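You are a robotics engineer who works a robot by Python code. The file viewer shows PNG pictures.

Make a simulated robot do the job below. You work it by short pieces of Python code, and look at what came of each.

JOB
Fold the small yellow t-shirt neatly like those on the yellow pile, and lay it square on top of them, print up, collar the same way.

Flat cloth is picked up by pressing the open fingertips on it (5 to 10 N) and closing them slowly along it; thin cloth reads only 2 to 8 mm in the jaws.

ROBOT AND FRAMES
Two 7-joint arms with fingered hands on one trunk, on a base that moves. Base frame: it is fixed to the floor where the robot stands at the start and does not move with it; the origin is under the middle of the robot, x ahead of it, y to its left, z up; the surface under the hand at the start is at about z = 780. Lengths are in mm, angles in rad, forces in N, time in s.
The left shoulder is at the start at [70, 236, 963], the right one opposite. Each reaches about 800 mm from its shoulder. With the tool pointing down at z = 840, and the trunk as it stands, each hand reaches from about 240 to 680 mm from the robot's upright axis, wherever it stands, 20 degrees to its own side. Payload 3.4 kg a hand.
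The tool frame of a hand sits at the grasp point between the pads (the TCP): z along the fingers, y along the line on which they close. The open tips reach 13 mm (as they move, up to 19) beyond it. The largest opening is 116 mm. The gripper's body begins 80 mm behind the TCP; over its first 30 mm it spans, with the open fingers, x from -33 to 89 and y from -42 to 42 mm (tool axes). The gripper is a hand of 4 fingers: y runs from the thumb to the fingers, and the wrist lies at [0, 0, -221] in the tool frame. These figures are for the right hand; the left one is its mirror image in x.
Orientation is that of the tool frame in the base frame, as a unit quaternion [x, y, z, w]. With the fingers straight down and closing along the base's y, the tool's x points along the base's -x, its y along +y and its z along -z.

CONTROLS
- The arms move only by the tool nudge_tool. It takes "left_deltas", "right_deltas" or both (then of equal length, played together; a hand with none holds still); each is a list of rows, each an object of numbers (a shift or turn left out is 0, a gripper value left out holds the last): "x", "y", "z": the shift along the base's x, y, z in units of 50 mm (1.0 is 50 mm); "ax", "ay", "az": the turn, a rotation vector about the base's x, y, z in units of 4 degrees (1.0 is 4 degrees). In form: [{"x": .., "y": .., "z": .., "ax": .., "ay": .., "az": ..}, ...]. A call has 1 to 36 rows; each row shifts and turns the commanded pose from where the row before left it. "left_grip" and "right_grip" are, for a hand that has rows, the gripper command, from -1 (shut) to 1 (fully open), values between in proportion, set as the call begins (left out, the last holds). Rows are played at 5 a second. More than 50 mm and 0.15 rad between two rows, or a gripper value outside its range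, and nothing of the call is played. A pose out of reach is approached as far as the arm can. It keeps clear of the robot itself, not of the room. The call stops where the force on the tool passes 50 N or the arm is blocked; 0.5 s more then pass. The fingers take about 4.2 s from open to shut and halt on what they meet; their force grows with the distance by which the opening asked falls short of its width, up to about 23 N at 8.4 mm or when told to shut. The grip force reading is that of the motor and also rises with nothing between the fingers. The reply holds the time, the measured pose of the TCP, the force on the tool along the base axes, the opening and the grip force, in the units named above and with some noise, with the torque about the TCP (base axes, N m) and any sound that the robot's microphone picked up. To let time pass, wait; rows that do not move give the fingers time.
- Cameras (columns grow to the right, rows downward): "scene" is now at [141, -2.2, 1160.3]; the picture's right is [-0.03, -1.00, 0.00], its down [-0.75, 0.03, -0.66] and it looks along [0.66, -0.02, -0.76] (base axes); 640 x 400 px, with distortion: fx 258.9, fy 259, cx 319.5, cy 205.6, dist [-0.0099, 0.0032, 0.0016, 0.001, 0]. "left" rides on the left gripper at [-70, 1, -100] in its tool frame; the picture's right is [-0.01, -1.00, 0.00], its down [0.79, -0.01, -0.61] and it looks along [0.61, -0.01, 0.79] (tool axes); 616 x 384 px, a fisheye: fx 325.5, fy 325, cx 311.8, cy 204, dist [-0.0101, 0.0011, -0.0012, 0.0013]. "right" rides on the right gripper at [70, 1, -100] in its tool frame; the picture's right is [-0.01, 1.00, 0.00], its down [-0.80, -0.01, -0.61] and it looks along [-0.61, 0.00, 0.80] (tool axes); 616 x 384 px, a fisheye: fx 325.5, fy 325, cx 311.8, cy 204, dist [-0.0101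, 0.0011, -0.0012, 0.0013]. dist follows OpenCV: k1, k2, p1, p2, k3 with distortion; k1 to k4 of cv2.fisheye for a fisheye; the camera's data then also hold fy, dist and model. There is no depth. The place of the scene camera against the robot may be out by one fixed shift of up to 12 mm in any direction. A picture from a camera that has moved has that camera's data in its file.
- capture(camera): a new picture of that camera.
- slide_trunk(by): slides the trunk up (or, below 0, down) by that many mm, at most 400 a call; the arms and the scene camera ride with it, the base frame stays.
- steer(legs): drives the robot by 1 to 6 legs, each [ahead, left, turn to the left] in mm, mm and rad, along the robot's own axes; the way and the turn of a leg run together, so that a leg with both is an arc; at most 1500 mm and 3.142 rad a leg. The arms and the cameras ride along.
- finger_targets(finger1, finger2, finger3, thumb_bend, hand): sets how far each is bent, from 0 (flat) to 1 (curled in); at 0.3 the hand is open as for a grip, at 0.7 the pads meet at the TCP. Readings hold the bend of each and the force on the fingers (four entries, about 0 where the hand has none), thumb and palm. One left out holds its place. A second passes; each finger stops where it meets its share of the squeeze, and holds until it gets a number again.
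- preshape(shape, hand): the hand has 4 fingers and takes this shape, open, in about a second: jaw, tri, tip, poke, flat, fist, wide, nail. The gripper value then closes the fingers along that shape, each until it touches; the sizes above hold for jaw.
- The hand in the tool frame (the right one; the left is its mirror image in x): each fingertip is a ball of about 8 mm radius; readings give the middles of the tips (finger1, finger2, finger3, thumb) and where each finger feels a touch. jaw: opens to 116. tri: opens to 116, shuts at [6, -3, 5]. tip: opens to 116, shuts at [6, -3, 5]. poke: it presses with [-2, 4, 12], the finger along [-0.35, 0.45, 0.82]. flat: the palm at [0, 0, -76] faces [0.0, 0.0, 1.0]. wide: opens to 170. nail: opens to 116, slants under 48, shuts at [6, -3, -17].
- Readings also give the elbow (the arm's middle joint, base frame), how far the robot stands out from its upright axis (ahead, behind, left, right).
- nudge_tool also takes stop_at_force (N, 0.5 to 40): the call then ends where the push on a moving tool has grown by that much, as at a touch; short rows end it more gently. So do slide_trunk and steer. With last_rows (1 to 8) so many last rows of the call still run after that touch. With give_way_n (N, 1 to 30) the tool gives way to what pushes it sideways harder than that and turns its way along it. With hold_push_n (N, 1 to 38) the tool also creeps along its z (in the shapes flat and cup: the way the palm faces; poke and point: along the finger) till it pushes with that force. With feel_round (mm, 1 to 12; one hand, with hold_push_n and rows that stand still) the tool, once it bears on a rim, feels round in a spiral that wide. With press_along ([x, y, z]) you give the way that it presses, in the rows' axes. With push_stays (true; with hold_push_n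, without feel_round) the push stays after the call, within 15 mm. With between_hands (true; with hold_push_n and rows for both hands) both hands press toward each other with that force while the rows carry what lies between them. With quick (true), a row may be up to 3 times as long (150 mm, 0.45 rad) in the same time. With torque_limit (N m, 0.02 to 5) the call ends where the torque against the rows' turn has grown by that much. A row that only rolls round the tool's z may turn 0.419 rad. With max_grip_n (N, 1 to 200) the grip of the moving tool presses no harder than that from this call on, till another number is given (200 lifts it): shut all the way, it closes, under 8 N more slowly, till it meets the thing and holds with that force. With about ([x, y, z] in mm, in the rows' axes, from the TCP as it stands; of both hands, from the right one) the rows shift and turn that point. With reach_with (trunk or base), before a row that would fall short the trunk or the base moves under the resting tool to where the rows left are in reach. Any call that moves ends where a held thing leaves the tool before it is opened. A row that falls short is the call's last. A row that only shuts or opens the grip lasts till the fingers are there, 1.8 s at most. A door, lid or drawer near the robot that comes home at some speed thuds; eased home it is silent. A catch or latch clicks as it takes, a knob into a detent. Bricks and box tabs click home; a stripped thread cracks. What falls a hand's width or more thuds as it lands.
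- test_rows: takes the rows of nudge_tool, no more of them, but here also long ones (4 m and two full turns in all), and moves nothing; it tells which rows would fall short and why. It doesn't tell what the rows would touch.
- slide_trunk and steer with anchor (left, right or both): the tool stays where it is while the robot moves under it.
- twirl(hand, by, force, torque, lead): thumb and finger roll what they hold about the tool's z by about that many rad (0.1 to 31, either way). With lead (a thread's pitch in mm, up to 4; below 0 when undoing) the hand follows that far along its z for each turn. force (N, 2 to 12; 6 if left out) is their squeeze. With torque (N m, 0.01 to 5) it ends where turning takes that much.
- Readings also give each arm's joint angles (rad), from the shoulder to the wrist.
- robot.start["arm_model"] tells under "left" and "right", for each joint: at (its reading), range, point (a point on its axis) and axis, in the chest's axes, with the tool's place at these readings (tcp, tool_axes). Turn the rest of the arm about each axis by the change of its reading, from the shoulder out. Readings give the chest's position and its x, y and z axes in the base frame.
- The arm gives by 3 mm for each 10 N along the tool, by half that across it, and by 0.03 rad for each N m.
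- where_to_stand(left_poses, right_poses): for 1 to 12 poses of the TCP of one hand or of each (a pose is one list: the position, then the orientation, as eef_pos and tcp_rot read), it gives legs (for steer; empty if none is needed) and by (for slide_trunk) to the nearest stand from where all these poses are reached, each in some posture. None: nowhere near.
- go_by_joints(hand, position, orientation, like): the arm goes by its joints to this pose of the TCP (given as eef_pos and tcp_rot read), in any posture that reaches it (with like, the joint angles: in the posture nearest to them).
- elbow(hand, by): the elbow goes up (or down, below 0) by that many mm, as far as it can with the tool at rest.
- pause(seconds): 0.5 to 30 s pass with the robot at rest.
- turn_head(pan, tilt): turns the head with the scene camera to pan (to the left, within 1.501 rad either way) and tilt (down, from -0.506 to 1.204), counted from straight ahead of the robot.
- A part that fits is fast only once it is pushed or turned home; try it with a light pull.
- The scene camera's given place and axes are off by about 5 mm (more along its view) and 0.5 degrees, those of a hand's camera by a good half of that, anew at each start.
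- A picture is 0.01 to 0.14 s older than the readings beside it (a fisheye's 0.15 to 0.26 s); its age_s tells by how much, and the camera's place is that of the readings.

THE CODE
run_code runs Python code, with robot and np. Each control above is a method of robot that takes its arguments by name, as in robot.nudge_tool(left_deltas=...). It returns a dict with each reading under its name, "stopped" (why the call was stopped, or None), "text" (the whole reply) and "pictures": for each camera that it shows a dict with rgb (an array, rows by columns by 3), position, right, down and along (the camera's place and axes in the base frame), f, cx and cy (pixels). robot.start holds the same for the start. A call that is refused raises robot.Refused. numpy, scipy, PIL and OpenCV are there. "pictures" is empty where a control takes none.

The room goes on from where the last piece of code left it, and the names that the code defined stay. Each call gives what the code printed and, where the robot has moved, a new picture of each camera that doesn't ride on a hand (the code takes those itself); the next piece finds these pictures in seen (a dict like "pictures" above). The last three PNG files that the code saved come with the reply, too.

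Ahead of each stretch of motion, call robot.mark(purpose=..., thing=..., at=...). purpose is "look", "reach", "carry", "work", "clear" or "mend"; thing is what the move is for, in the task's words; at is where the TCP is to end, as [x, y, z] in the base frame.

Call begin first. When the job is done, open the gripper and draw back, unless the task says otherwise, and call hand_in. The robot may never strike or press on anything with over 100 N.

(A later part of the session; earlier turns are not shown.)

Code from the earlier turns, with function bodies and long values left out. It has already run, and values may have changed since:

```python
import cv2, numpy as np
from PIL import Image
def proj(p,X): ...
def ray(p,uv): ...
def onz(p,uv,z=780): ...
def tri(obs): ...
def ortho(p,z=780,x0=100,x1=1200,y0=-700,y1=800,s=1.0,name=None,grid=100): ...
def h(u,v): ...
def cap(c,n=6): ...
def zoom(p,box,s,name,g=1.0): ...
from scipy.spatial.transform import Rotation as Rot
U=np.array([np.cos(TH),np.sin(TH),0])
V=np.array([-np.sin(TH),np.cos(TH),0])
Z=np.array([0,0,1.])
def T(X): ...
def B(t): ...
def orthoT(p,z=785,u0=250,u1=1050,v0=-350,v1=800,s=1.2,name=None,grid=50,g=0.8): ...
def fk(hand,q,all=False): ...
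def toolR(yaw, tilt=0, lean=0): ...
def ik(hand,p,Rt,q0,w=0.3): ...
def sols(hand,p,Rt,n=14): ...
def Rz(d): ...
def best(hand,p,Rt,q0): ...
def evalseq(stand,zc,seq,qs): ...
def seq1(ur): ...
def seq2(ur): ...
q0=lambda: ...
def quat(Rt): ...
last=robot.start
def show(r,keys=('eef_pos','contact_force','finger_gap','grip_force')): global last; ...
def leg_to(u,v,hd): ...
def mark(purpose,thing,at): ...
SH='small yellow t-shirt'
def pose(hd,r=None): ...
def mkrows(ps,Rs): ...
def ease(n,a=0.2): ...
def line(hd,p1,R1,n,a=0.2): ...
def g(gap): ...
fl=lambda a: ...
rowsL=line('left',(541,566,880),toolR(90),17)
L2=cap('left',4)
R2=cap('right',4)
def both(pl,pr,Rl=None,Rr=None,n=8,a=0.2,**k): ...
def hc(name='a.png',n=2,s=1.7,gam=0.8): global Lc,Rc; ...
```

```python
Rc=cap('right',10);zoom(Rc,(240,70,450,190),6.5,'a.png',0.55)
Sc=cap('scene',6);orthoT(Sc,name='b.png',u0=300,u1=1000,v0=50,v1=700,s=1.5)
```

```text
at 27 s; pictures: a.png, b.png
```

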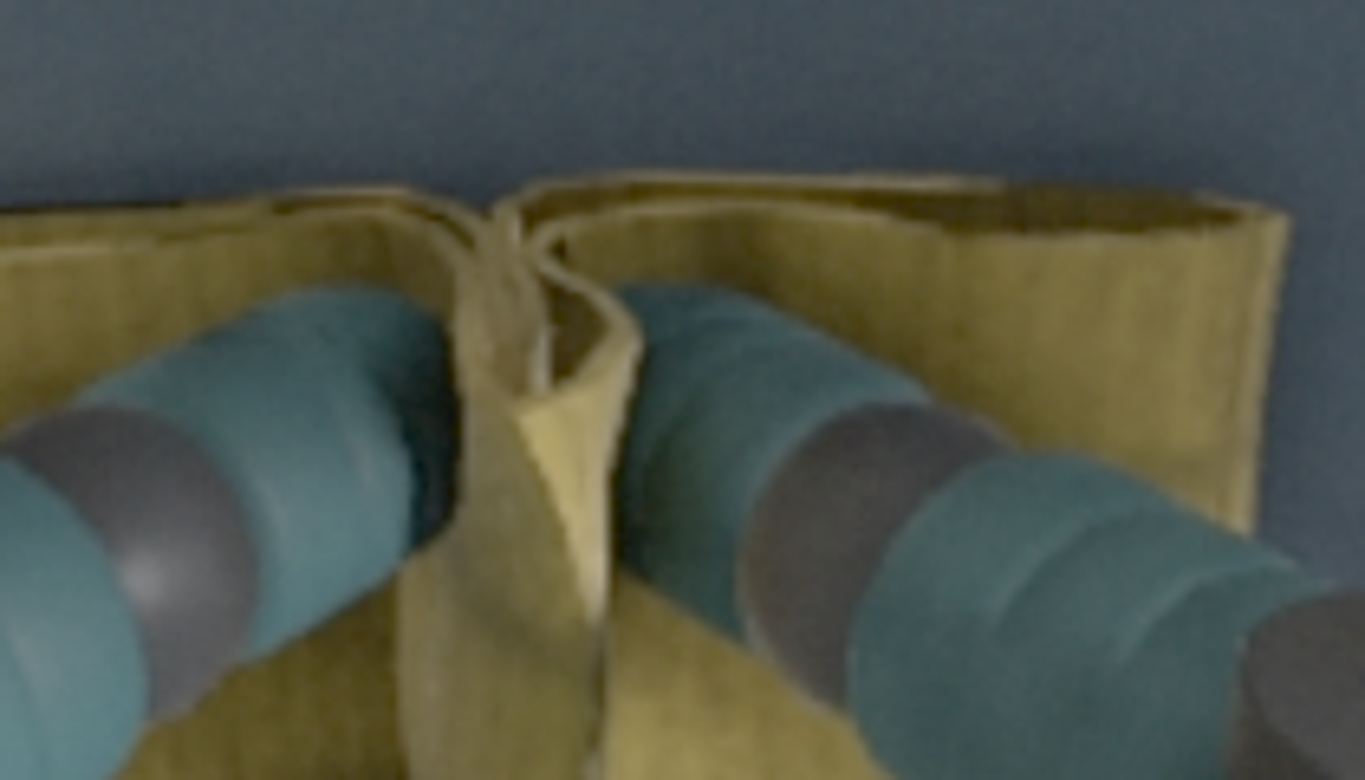

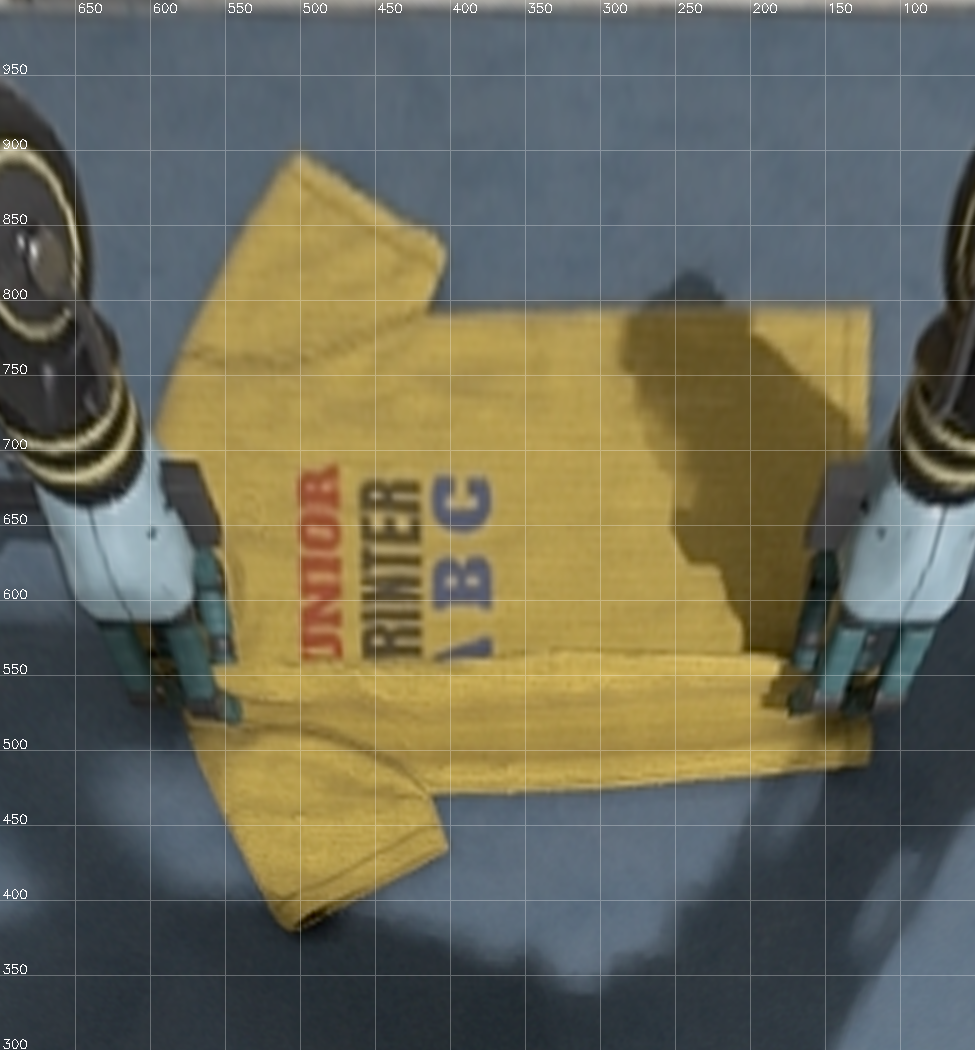

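```python
mark('work',SH,(470,568,1165))
show(both((522,567.5,915),(522,154,915),toolR(90,8),toolR(90,8),n=8,a=0.3))
hc()
```

```text
t 29.1 stopped None base [130.4, 334.9, -0.396] chest [130.7, 335.7, 1103.2]
  left uvz [522.4 568.  912.2] F [-0.8 -1.  -0.5] gap 4.4 grip 23.5 q [ 2.07  0.73 -2.14  1.66 -1.32  1.23  0.82] ff [0.0, 0.0, 0.0, 0.0, 0.0, 0.0]
  right uvz [522.3 153.7 911.6] F [ 0.4  1.2 -1.3] gap 0.0 grip 23.6 q [ 1.74  0.81 -1.7   1.67 -1.56  1.46  0.85] ff [0.1, 0.0, 0.0, 0.0, 0.1, 0.1]
at 29 s; pictures: scene, a.png
```

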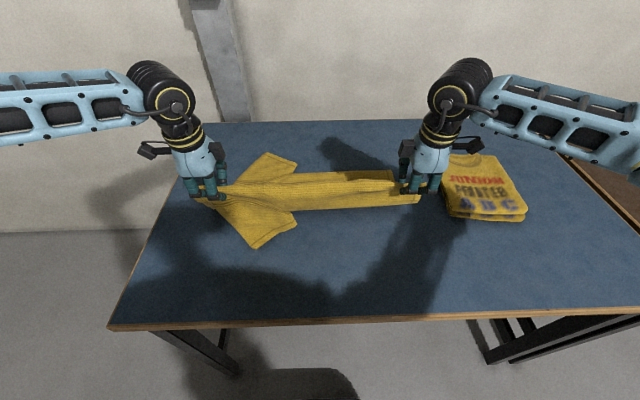

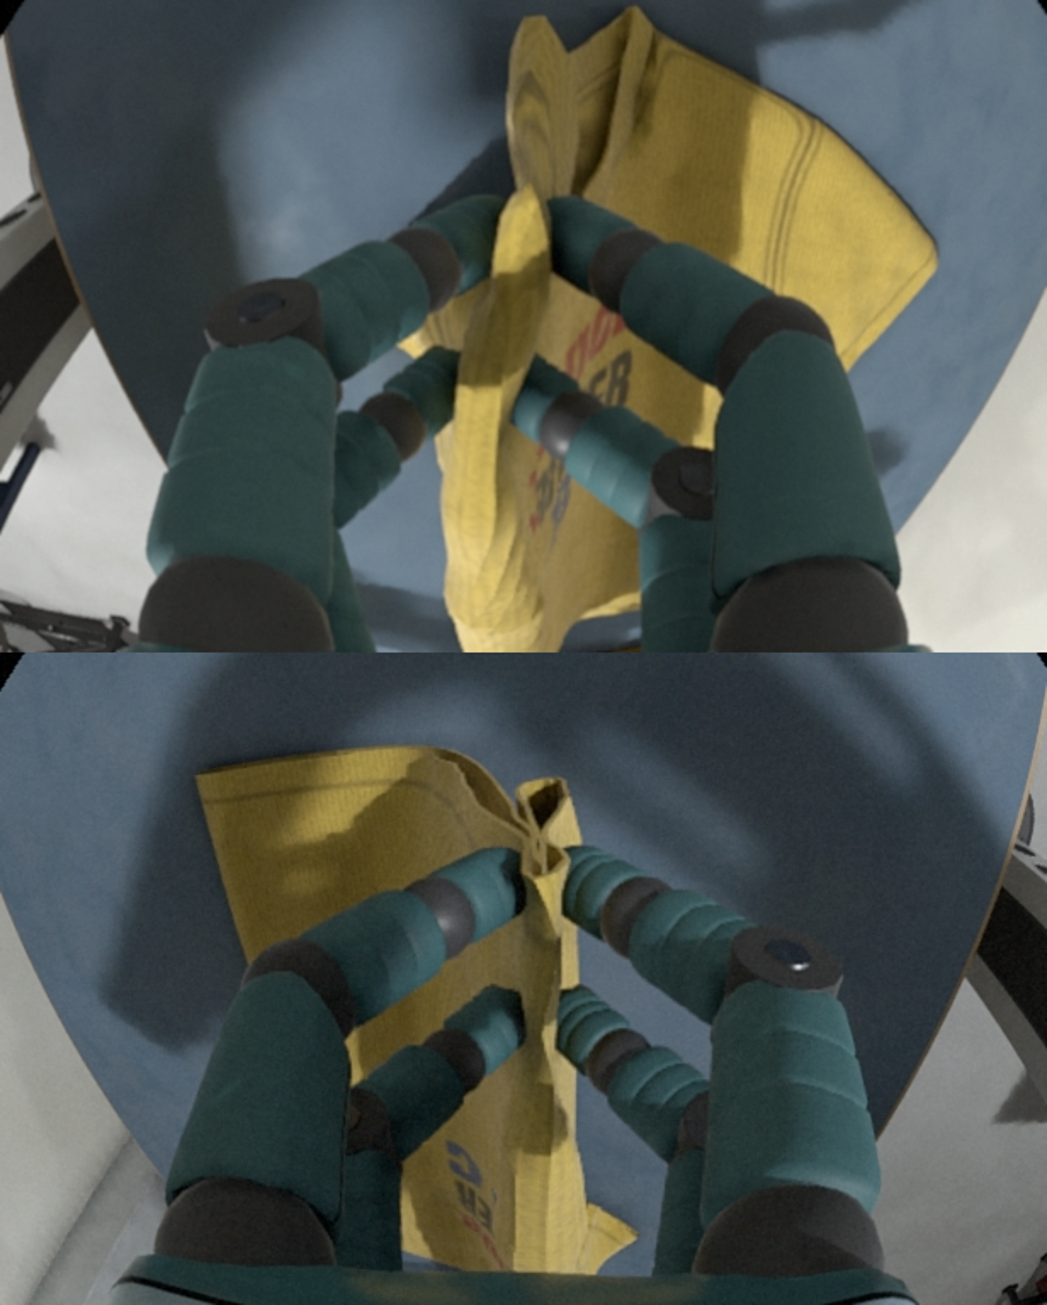

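```python
rl=line('left',(470,568,1165),toolR(90,32),14,0.3);rr=line('right',(470,153.7,1165),toolR(90,32),14,0.3)
t=robot.test_rows(left_deltas=rl,right_deltas=rr)['text'];print(t)
if 'every row is in reach' in t:
    show(robot.nudge_tool(left_deltas=rl,right_deltas=rr))
    hc()
```

```text
every row is in reach
left fingertips at the last pose, as now bent (base frame): [[655.0, 364.0, 1156.0], [630.0, 333.0, 1153.0], [644.0, 328.0, 1162.0], [667.0, 359.0, 1166.0]]
right fingertips at the last pose, as now bent (base frame): [[478.0, -53.0, 1155.0], [494.0, -18.0, 1155.0], [508.0, -24.0, 1163.0], [492.0, -58.0, 1164.0]]
t 32.7 stopped None base [130.4, 334.9, -0.396] chest [130.1, 336.1, 1104.2]
  left uvz [ 470.   568.  1165.2] F [-0.8 -0.5 -0.3] gap 4.4 grip 22.8 q [ 2.58  0.9  -1.93  1.89 -1.31  1.49  0.93] ff [0.1, 0.0, 0.1, 0.1, 0.0, 0.1]
  right uvz [ 470.1  153.6 1165.1] F [ 0.3  1.8 -1.6] gap 0.0 grip 22.9 q [ 2.19  0.93 -1.46  1.89 -1.49  1.71  0.97] ff [0.1, 0.0, 0.0, 0.0, 0.0, 0.0]
at 33 s; pictures: scene, a.png
```

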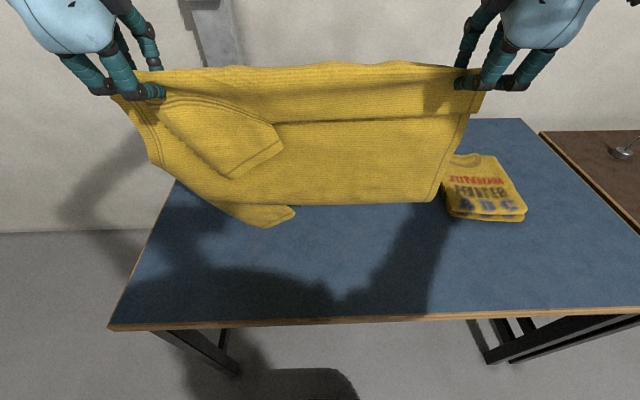

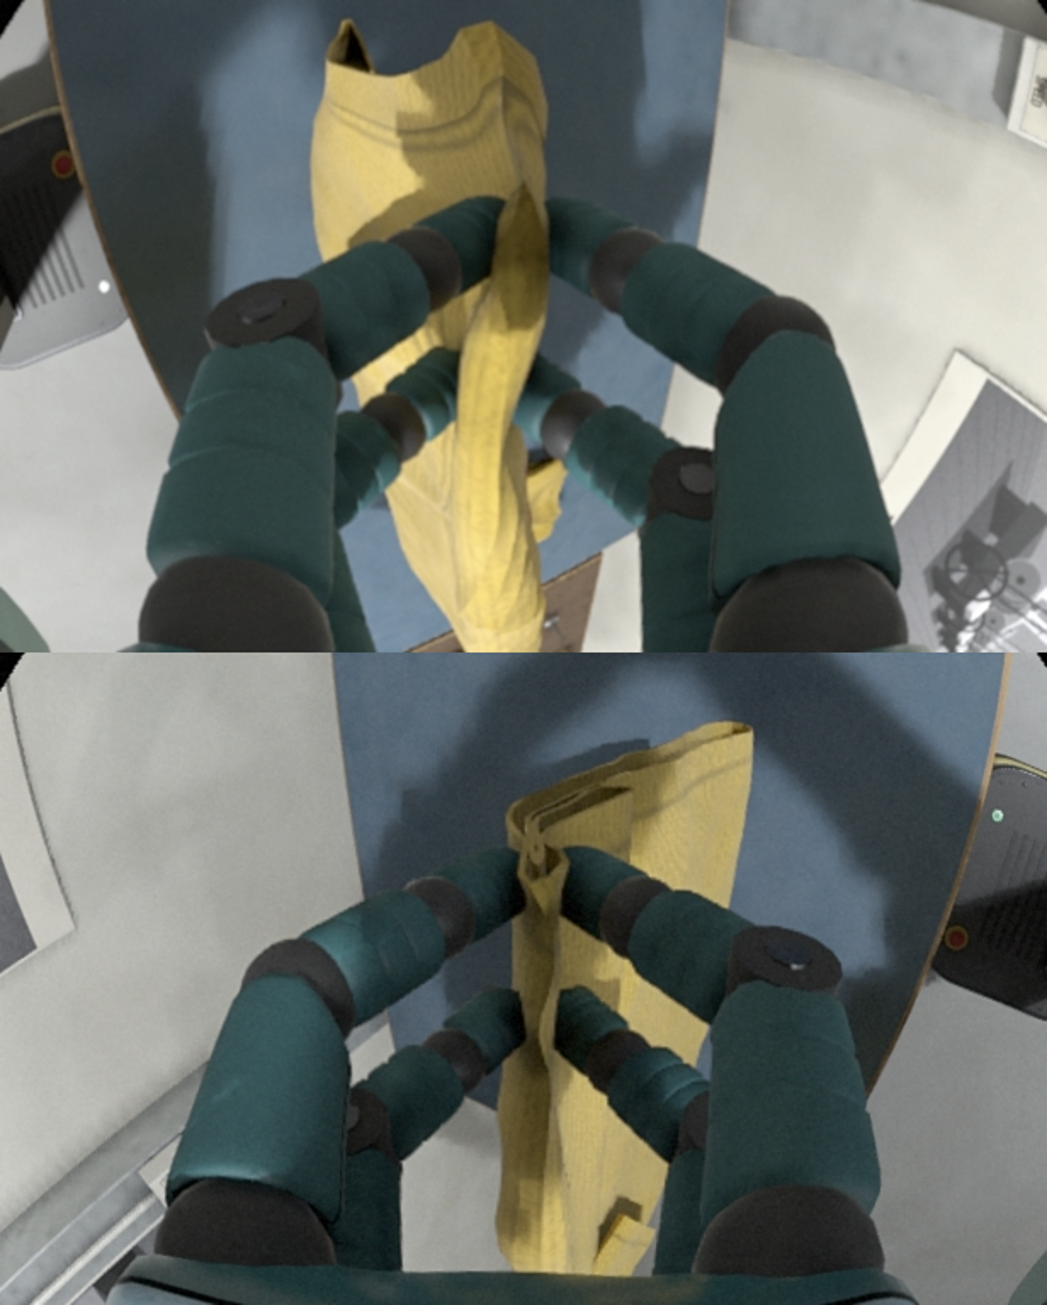

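```python
Sc=cap('scene',6);Rc=cap('right',4);Lc=cap('left',4)
zoom(Sc,(90,40,510,260),3.2,'a.png',0.8)
def pix(x,y,s=1.7,off=0): return ((x+0.5)/s-0.5,(y+0.5)/s-0.5-off)
X,e=tri([(Sc,(432.5,201.5)),(Rc,pix(752,728,off=384))]);print('low hem corner',T(X),e)
X,e=tri([(Sc,(469,113)),(Rc,pix(631,790,off=384))]);print('flap hem corner',T(X),e)
def onu(p,uv,u):
    D=ray(p,uv); t=(u-p['position']@U)/(D@U); return T(p['position']+D*t[:,None])
for n,uv in[('sleeve tip',(264,228)),('sleeve low corner',(296,216)),('armpit',(290,205)),('N sleeve tip',(232,179)),('N armpit',(274,123)),('neck far',(150,160))]:
    print(n,onu(Sc,uv,478)[0],onz(Sc,uv,782)[0]@np.c_[U,V,Z])
zoom(Rc,(200,20,520,384),3.2,'b.png',0.7)
```

```text
low hem corner [469.93 123.54 918.1 ] [np.float64(4.571701695867857), np.float64(4.571701695867711)]
flap hem corner [ 473.6   126.59 1104.89] [np.float64(0.4502683014692777), np.float64(0.4502683014694991)]
sleeve tip [478.   470.46 828.31] [512.06 481.55 782.  ]
sleeve low corner [478.   395.74 868.29] [547.33 403.4  782.  ]
armpit [478.   405.46 904.47] [585.38 420.33 782.  ]
N sleeve tip [478.   503.82 979.95] [692.32 594.09 782.  ]
N armpit [ 478.    413.42 1091.01] [989.35 495.92 782.  ]
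neck far [ 478.    627.94 1027.54] [790.09 870.77 782.  ]
at 33 s; pictures: a.png, b.png
```

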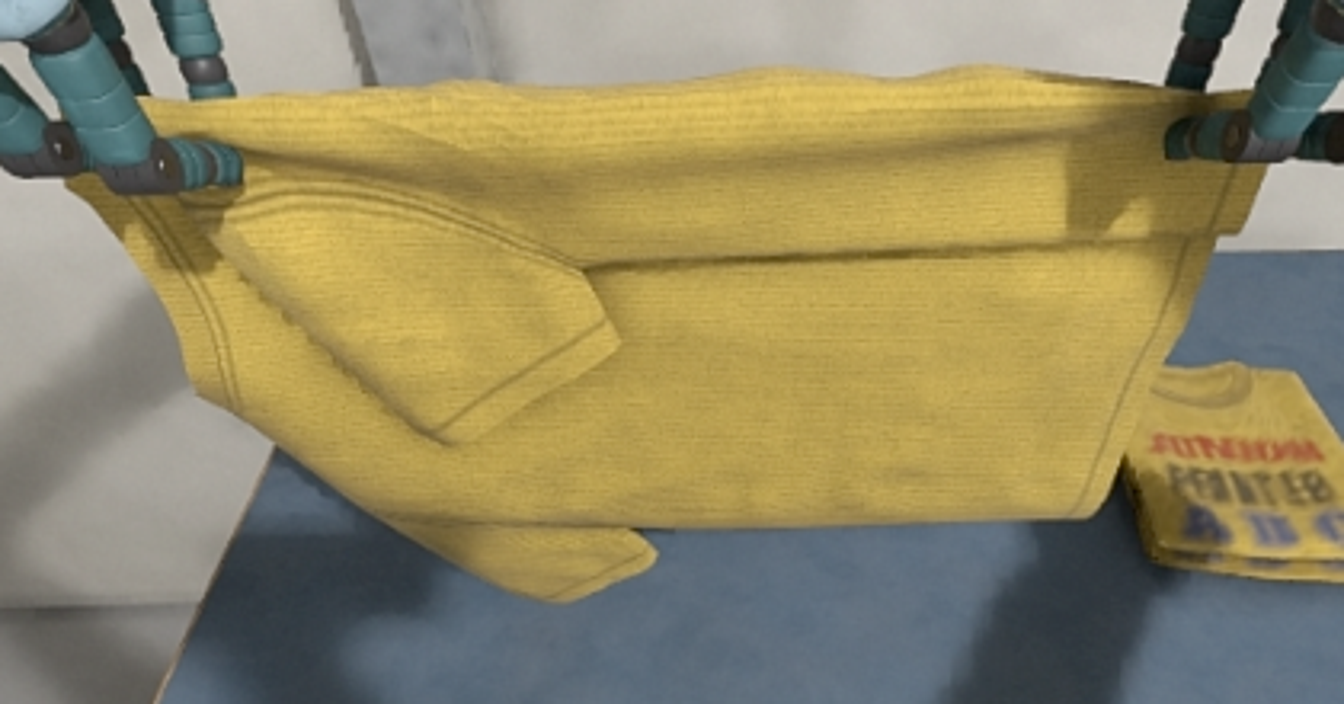

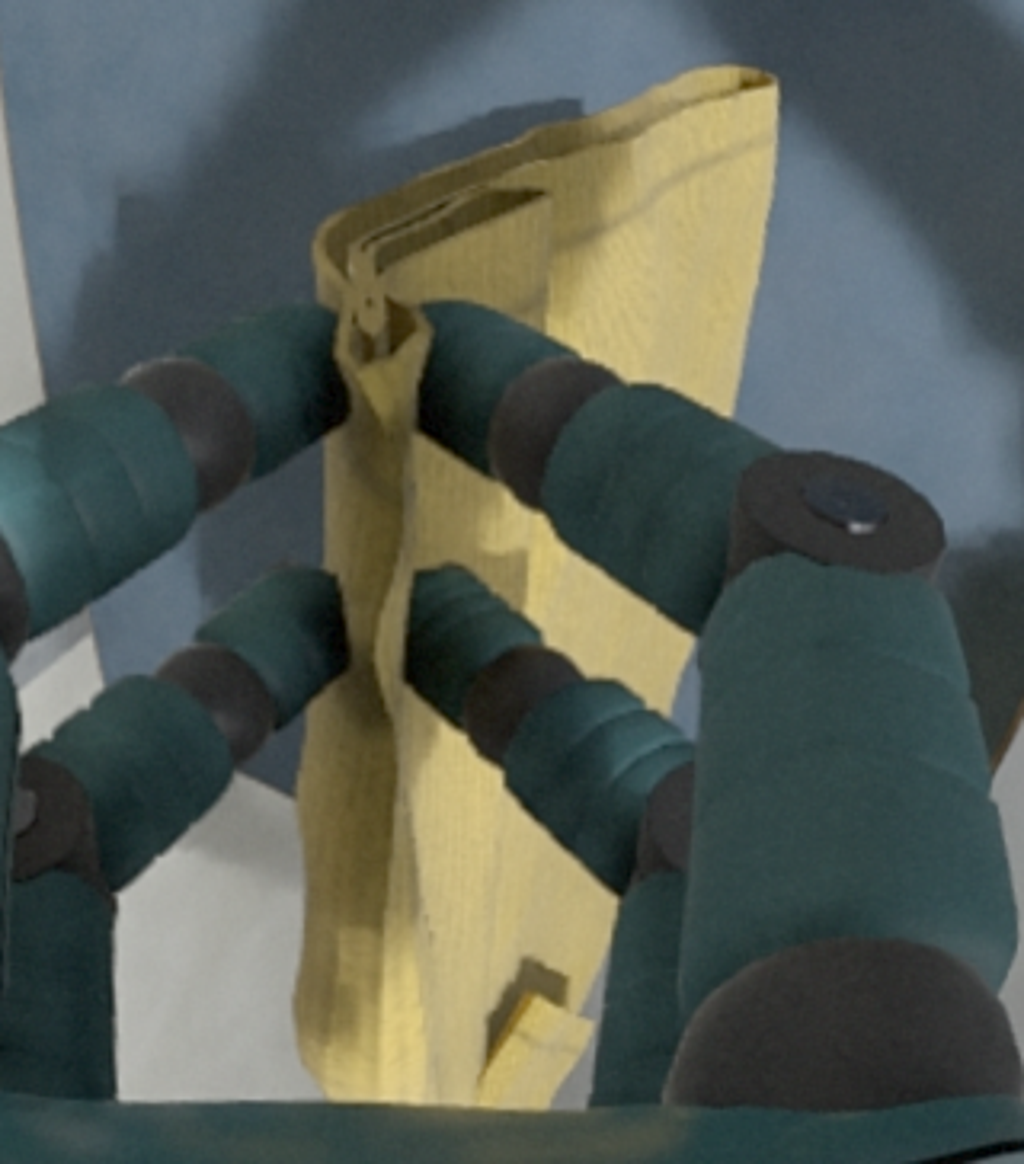

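```python
from scipy.interpolate import PchipInterpolator
def path(hd,pts,Rs,n,a=0.2):
    p0,R0_=pose(hd); P_=np.vstack([p0,np.array(pts,float)]); d=np.r_[0,np.cumsum(np.linalg.norm(np.diff(P_,axis=0),axis=1))]; d/=d[-1]
    s=ease(n,a); s[-1]=1; ps=PchipInterpolator(d,P_)(s)
    if not isinstance(Rs,list):
        w=Rot.from_matrix(Rs@R0_.T).as_rotvec(); RR=[Rot.from_rotvec(w*k).as_matrix()@R0_ for k in s]
    else:
        from scipy.spatial.transform import Slerp
        RR=list(Slerp(d,Rot.from_matrix([R0_]+Rs))(np.clip(s,0,1)).as_matrix())
    return mkrows(ps,RR)
def go(rl,rr,**k):
    kw={}
    if rl is not None: kw['left_deltas']=rl
    if rr is not None: kw['right_deltas']=rr
    t=robot.test_rows(**kw)['text']
    if 'every row is in reach' not in t: print(t); return False
    show(robot.nudge_tool(**kw,**k)); return True
uz=[(445,1143),(458,1126),(502,1109),(691,948)]
mark('work',SH,(691,568,948))
go(path('left',[(u,568,z) for u,z in uz],toolR(90,34),25),path('right',[(u,153.7,z) for u,z in uz],toolR(90,34),25))
hc();Sc=cap('scene',6);orthoT(Sc,name='b.png',u0=400,u1=800,v0=50,v1=700,s=2)
```

```text
t 38.9 stopped None base [130.4, 334.9, -0.396] chest [131.5, 335.4, 1103.7]
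  left uvz [690.6 567.6 948.2] F [-0.8  0.1 -0.1] gap 4.4 grip 23.4 q [ 1.93  0.53 -2.07  1.23 -1.57  0.91  0.76] ff [0.0, 0.0, 0.1, 0.0, 0.0, 0.0]
  right uvz [690.9 153.3 948.3] F [ 0.1  1.6 -1.1] gap 0.0 grip 22.9 q [ 1.69  0.59 -1.67  1.23 -1.85  1.1   0.73] ff [0.1, 0.1, 0.1, 0.0, 0.0, 0.0]
at 39 s; pictures: scene, a.png, b.png
```

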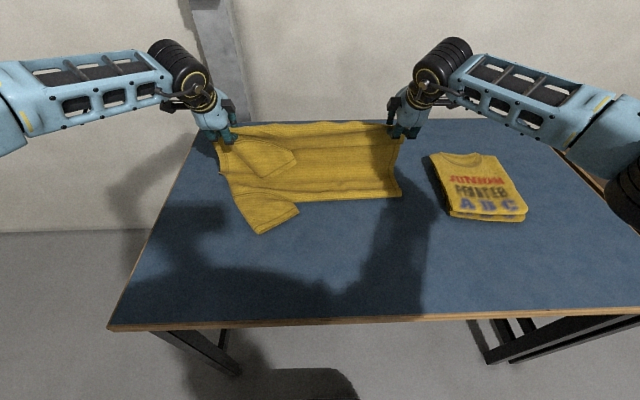

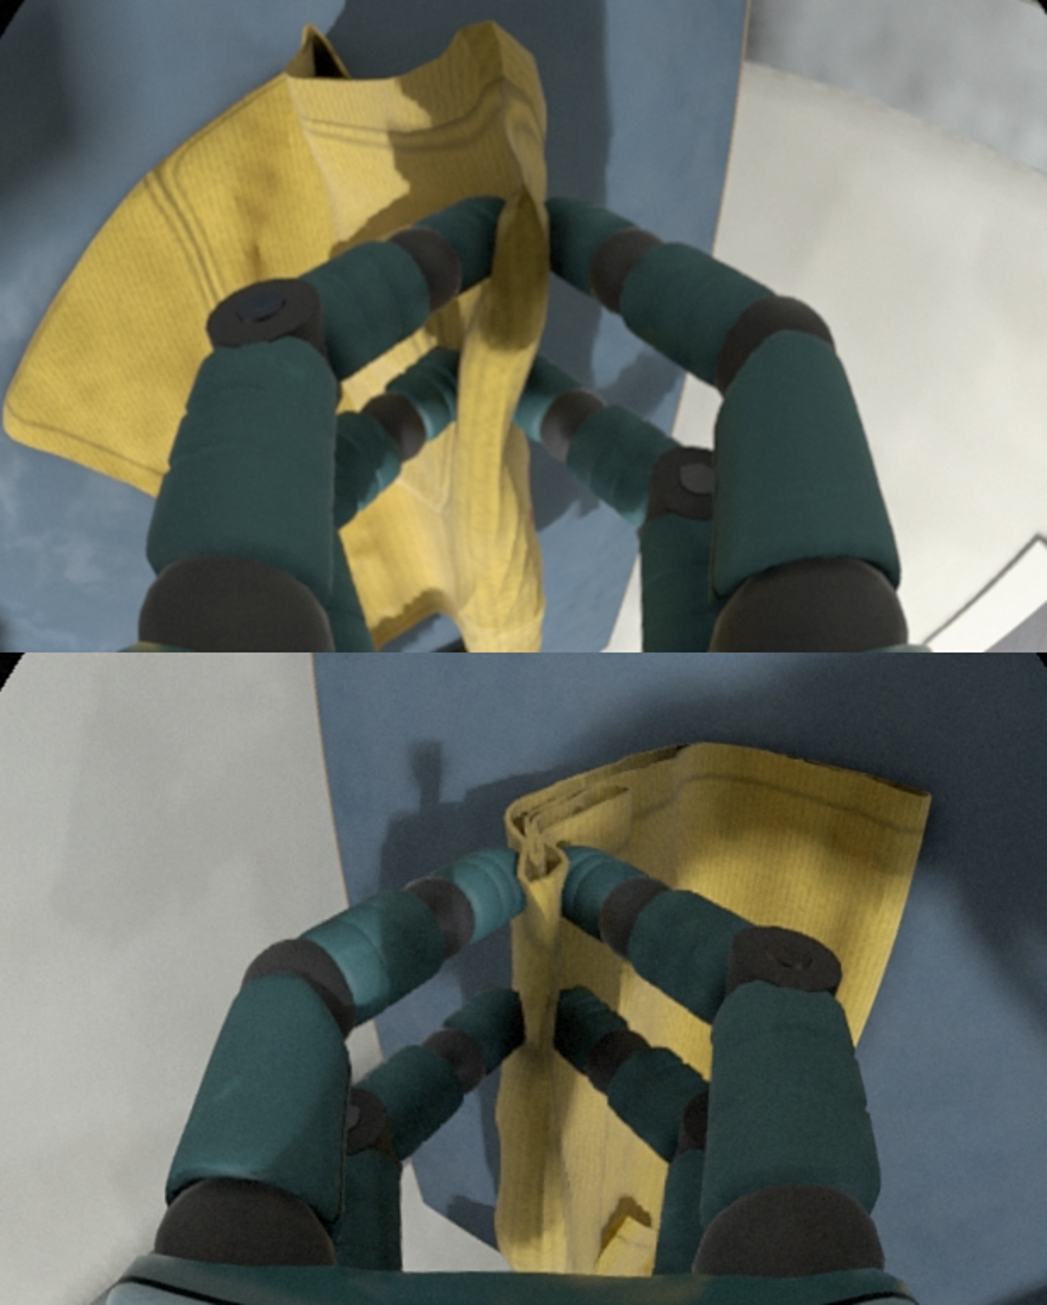

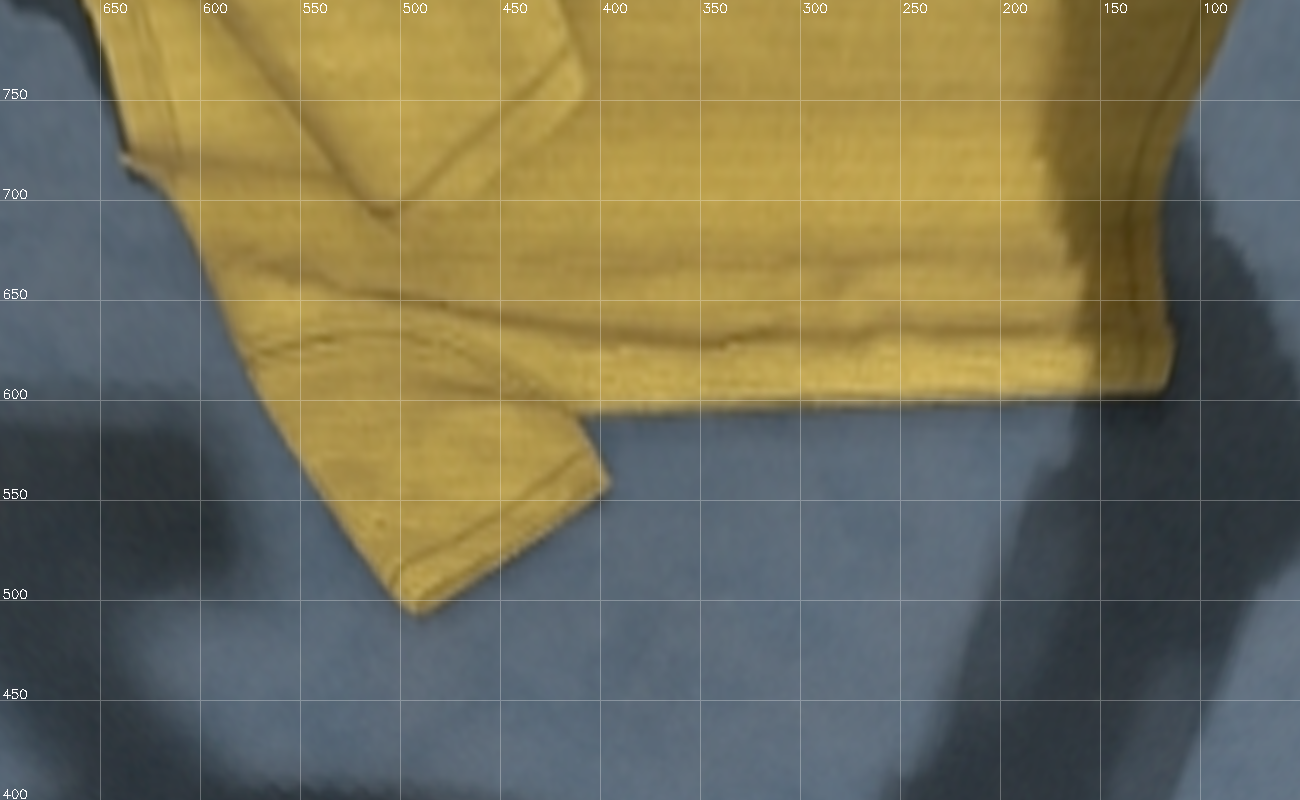

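```python
mark('work',SH,(510,568,806))
go(line('left',(612,568,886),toolR(90,38),9,0.3),line('right',(612,153.7,886),toolR(90,38),9,0.3))
hc();Sc=cap('scene',6)
Image.fromarray(np.hstack([orthoT(Lc,z=792,u0=460,u1=760,v0=430,v1=700,s=2.4),orthoT(Rc,z=792,u0=460,u1=760,v0=60,v1=330,s=2.4)])).save('b.png')
zoom(Sc,(160,100,460,260),4,'c.png',0.8)
```

```text
t 41.4 stopped None base [130.4, 334.9, -0.396] chest [131.0, 335.6, 1104.2]
  left uvz [612.5 568.1 885.7] F [-0.5 -0.3  0.2] gap 4.4 grip 23.2 q [ 1.94  0.75 -2.18  1.74 -2.02  0.84  1.22] ff [0.0, 0.0, 0.0, 0.1, 0.1, 0.0]
  right uvz [611.7 153.5 885.9] F [-0.2  1.2 -1.3] gap 0.0 grip 23.0 q [ 1.65  0.84 -1.8   1.74 -2.14  1.02  1.11] ff [0.0, 0.1, 0.1, 0.0, 0.0, 0.1]
at 42 s; pictures: scene, a.png, b.png, c.png
```

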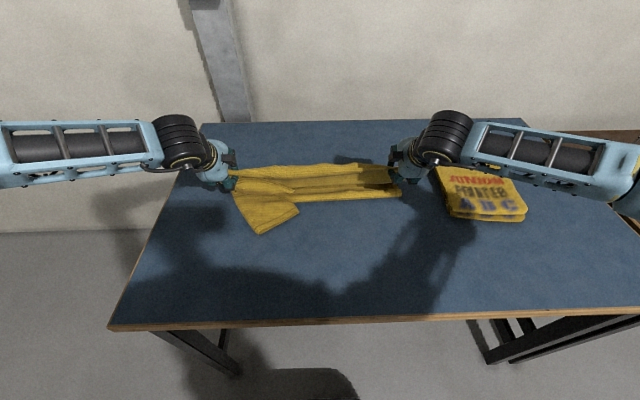

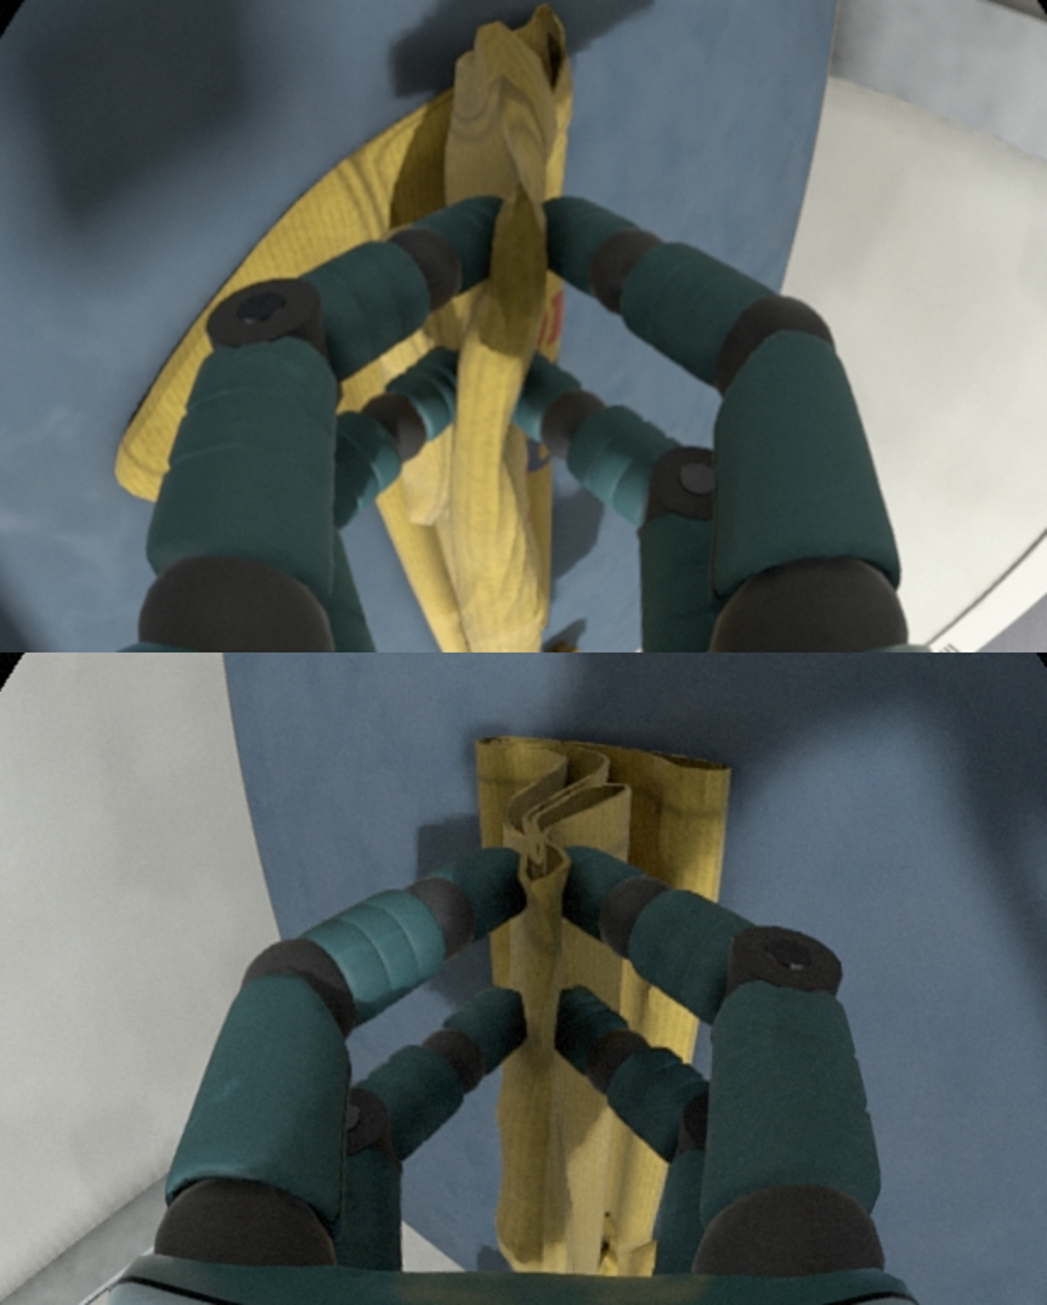

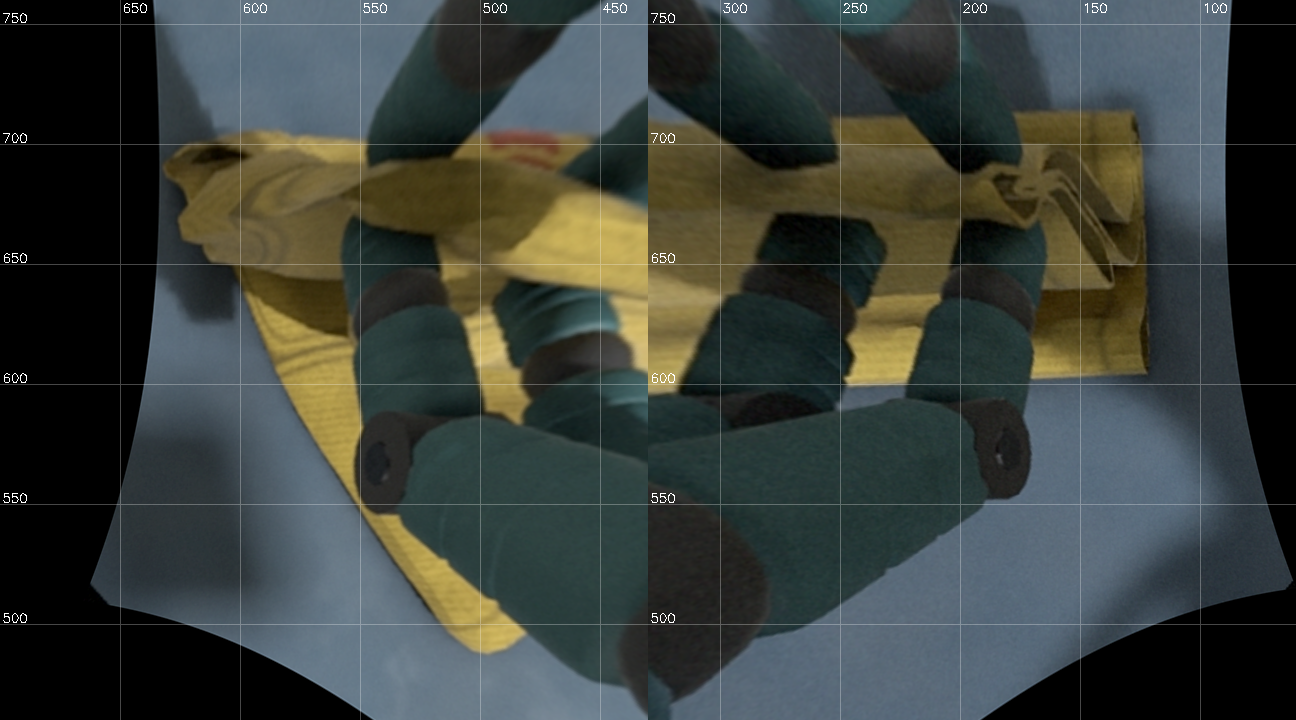

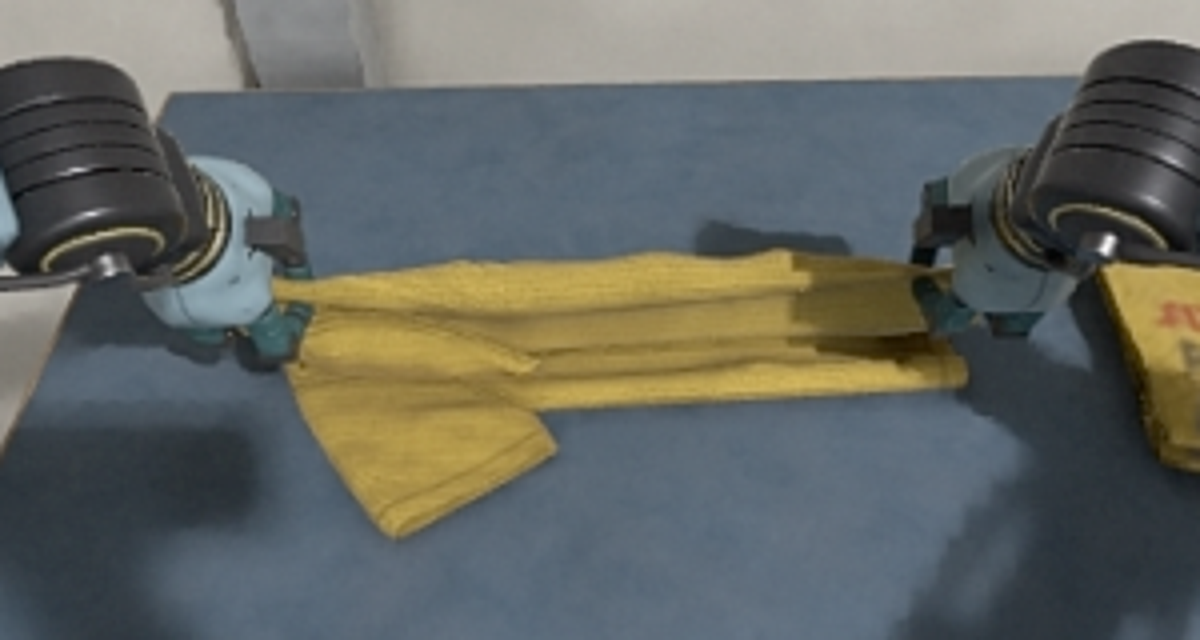

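```python
Lc=cap('left',10);Rc=cap('right',10)
zoom(Lc,(200,0,400,384),3.4,'a.png',0.75)
zoom(Rc,(260,30,450,160),7,'b.png',0.6)
print(T(Lc['position']),T(Rc['position']))
orthoT(L2,z=788,u0=540,u1=760,v0=350,v1=650,s=3,name='c.png',grid=20)
```

```text
[549.97 638.9  964.2 ] [550.88  84.55 963.6 ]
at 42 s; pictures: a.png, b.png, c.png
```

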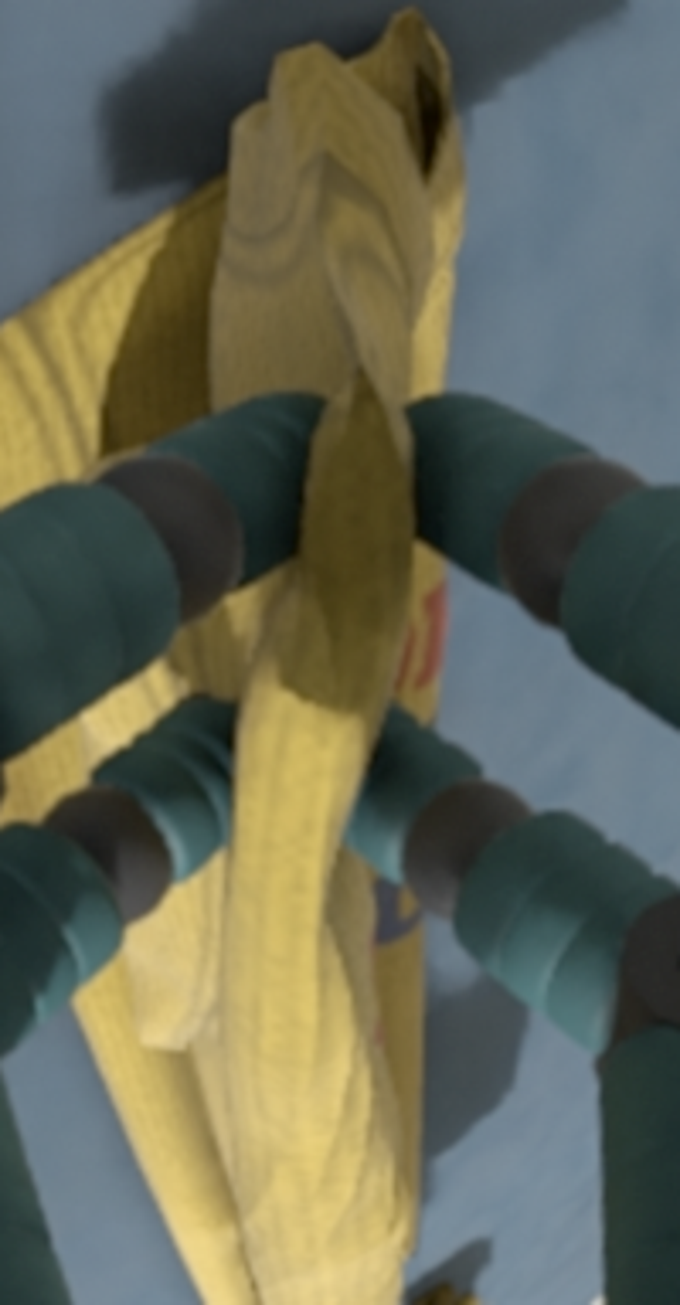

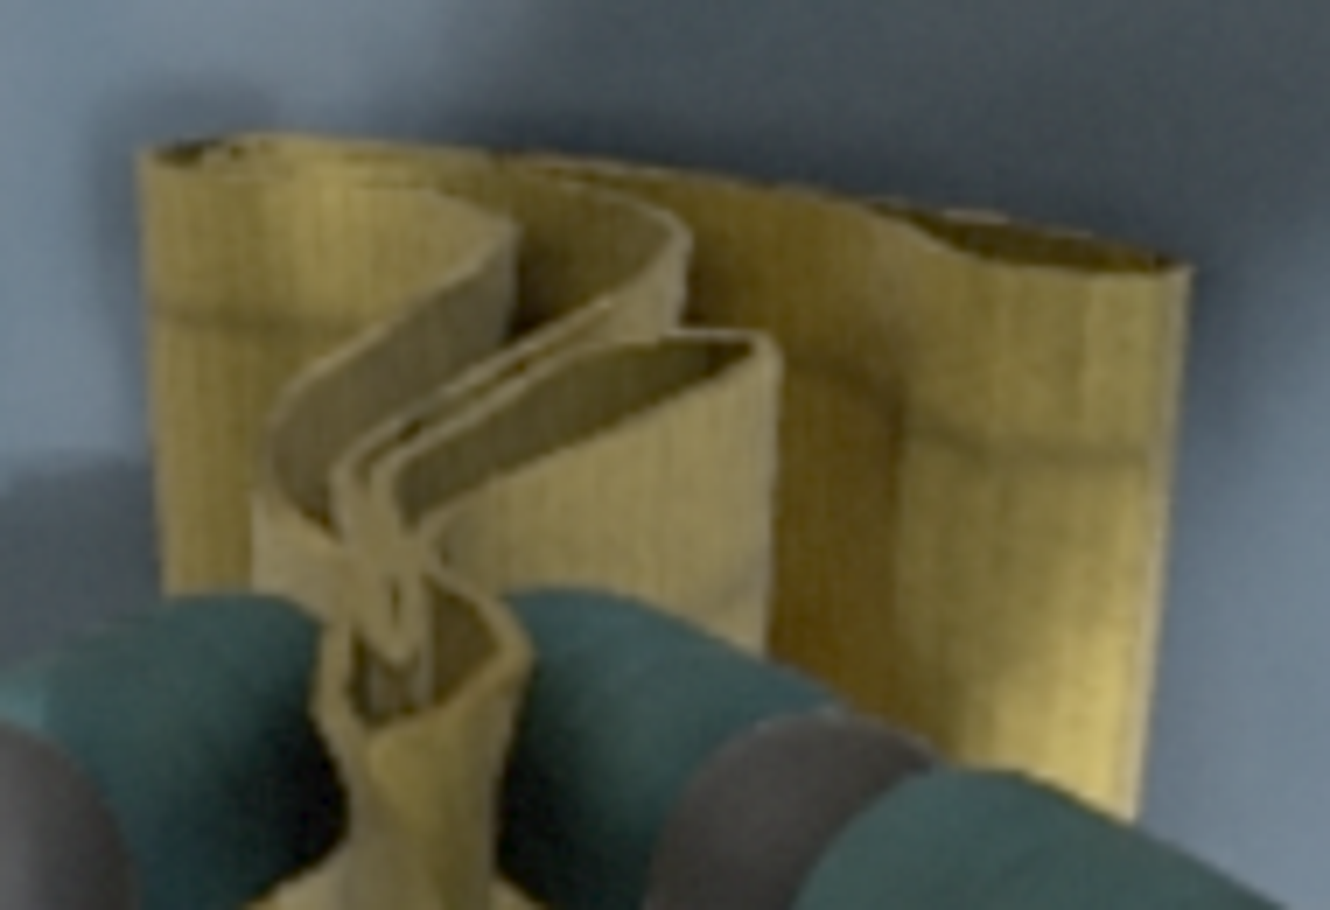

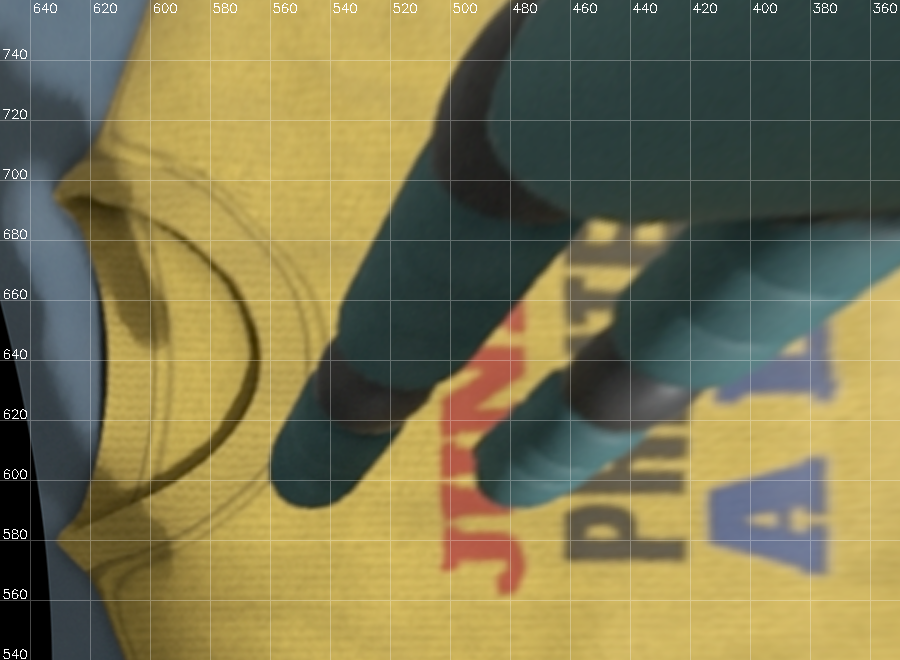

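```python
mark('mend',SH,(645,568,950))
go(path('left',[(630,568,915),(645,568,951)],toolR(90,38),6,0.4),path('right',[(630,153.7,915),(645,153.7,951)],toolR(90,38),6,0.4))
def look2(z=790,u0=460,u1=760):
    hc()
    Image.fromarray(np.hstack([orthoT(Lc,z=z,u0=u0,u1=u1,v0=430,v1=700,s=2.4),orthoT(Rc,z=z,u0=u0,u1=u1,v0=60,v1=330,s=2.4)])).save('b.png')
look2()
Sc=cap('scene',6);zoom(Sc,(160,100,460,260),4,'c.png',0.8)
```

```text
t 43.4 stopped None base [130.4, 334.9, -0.396] chest [131.2, 335.5, 1103.6]
  left uvz [645.6 568.3 951.1] F [-1.5 -0.3 -0.6] gap 4.4 grip 22.4 q [ 2.02  0.69 -2.12  1.58 -1.8   0.9   1.01] ff [0.0, 0.1, 0.0, 0.0, 0.0, 0.0]
  right uvz [645.2 154.2 951.4] F [-0.3  1.5 -1.3] gap 0.0 grip 23.6 q [ 1.73  0.77 -1.71  1.58 -1.98  1.09  0.94] ff [0.0, 0.0, 0.0, 0.1, 0.0, 0.0]
at 44 s; pictures: scene, a.png, b.png, c.png
```

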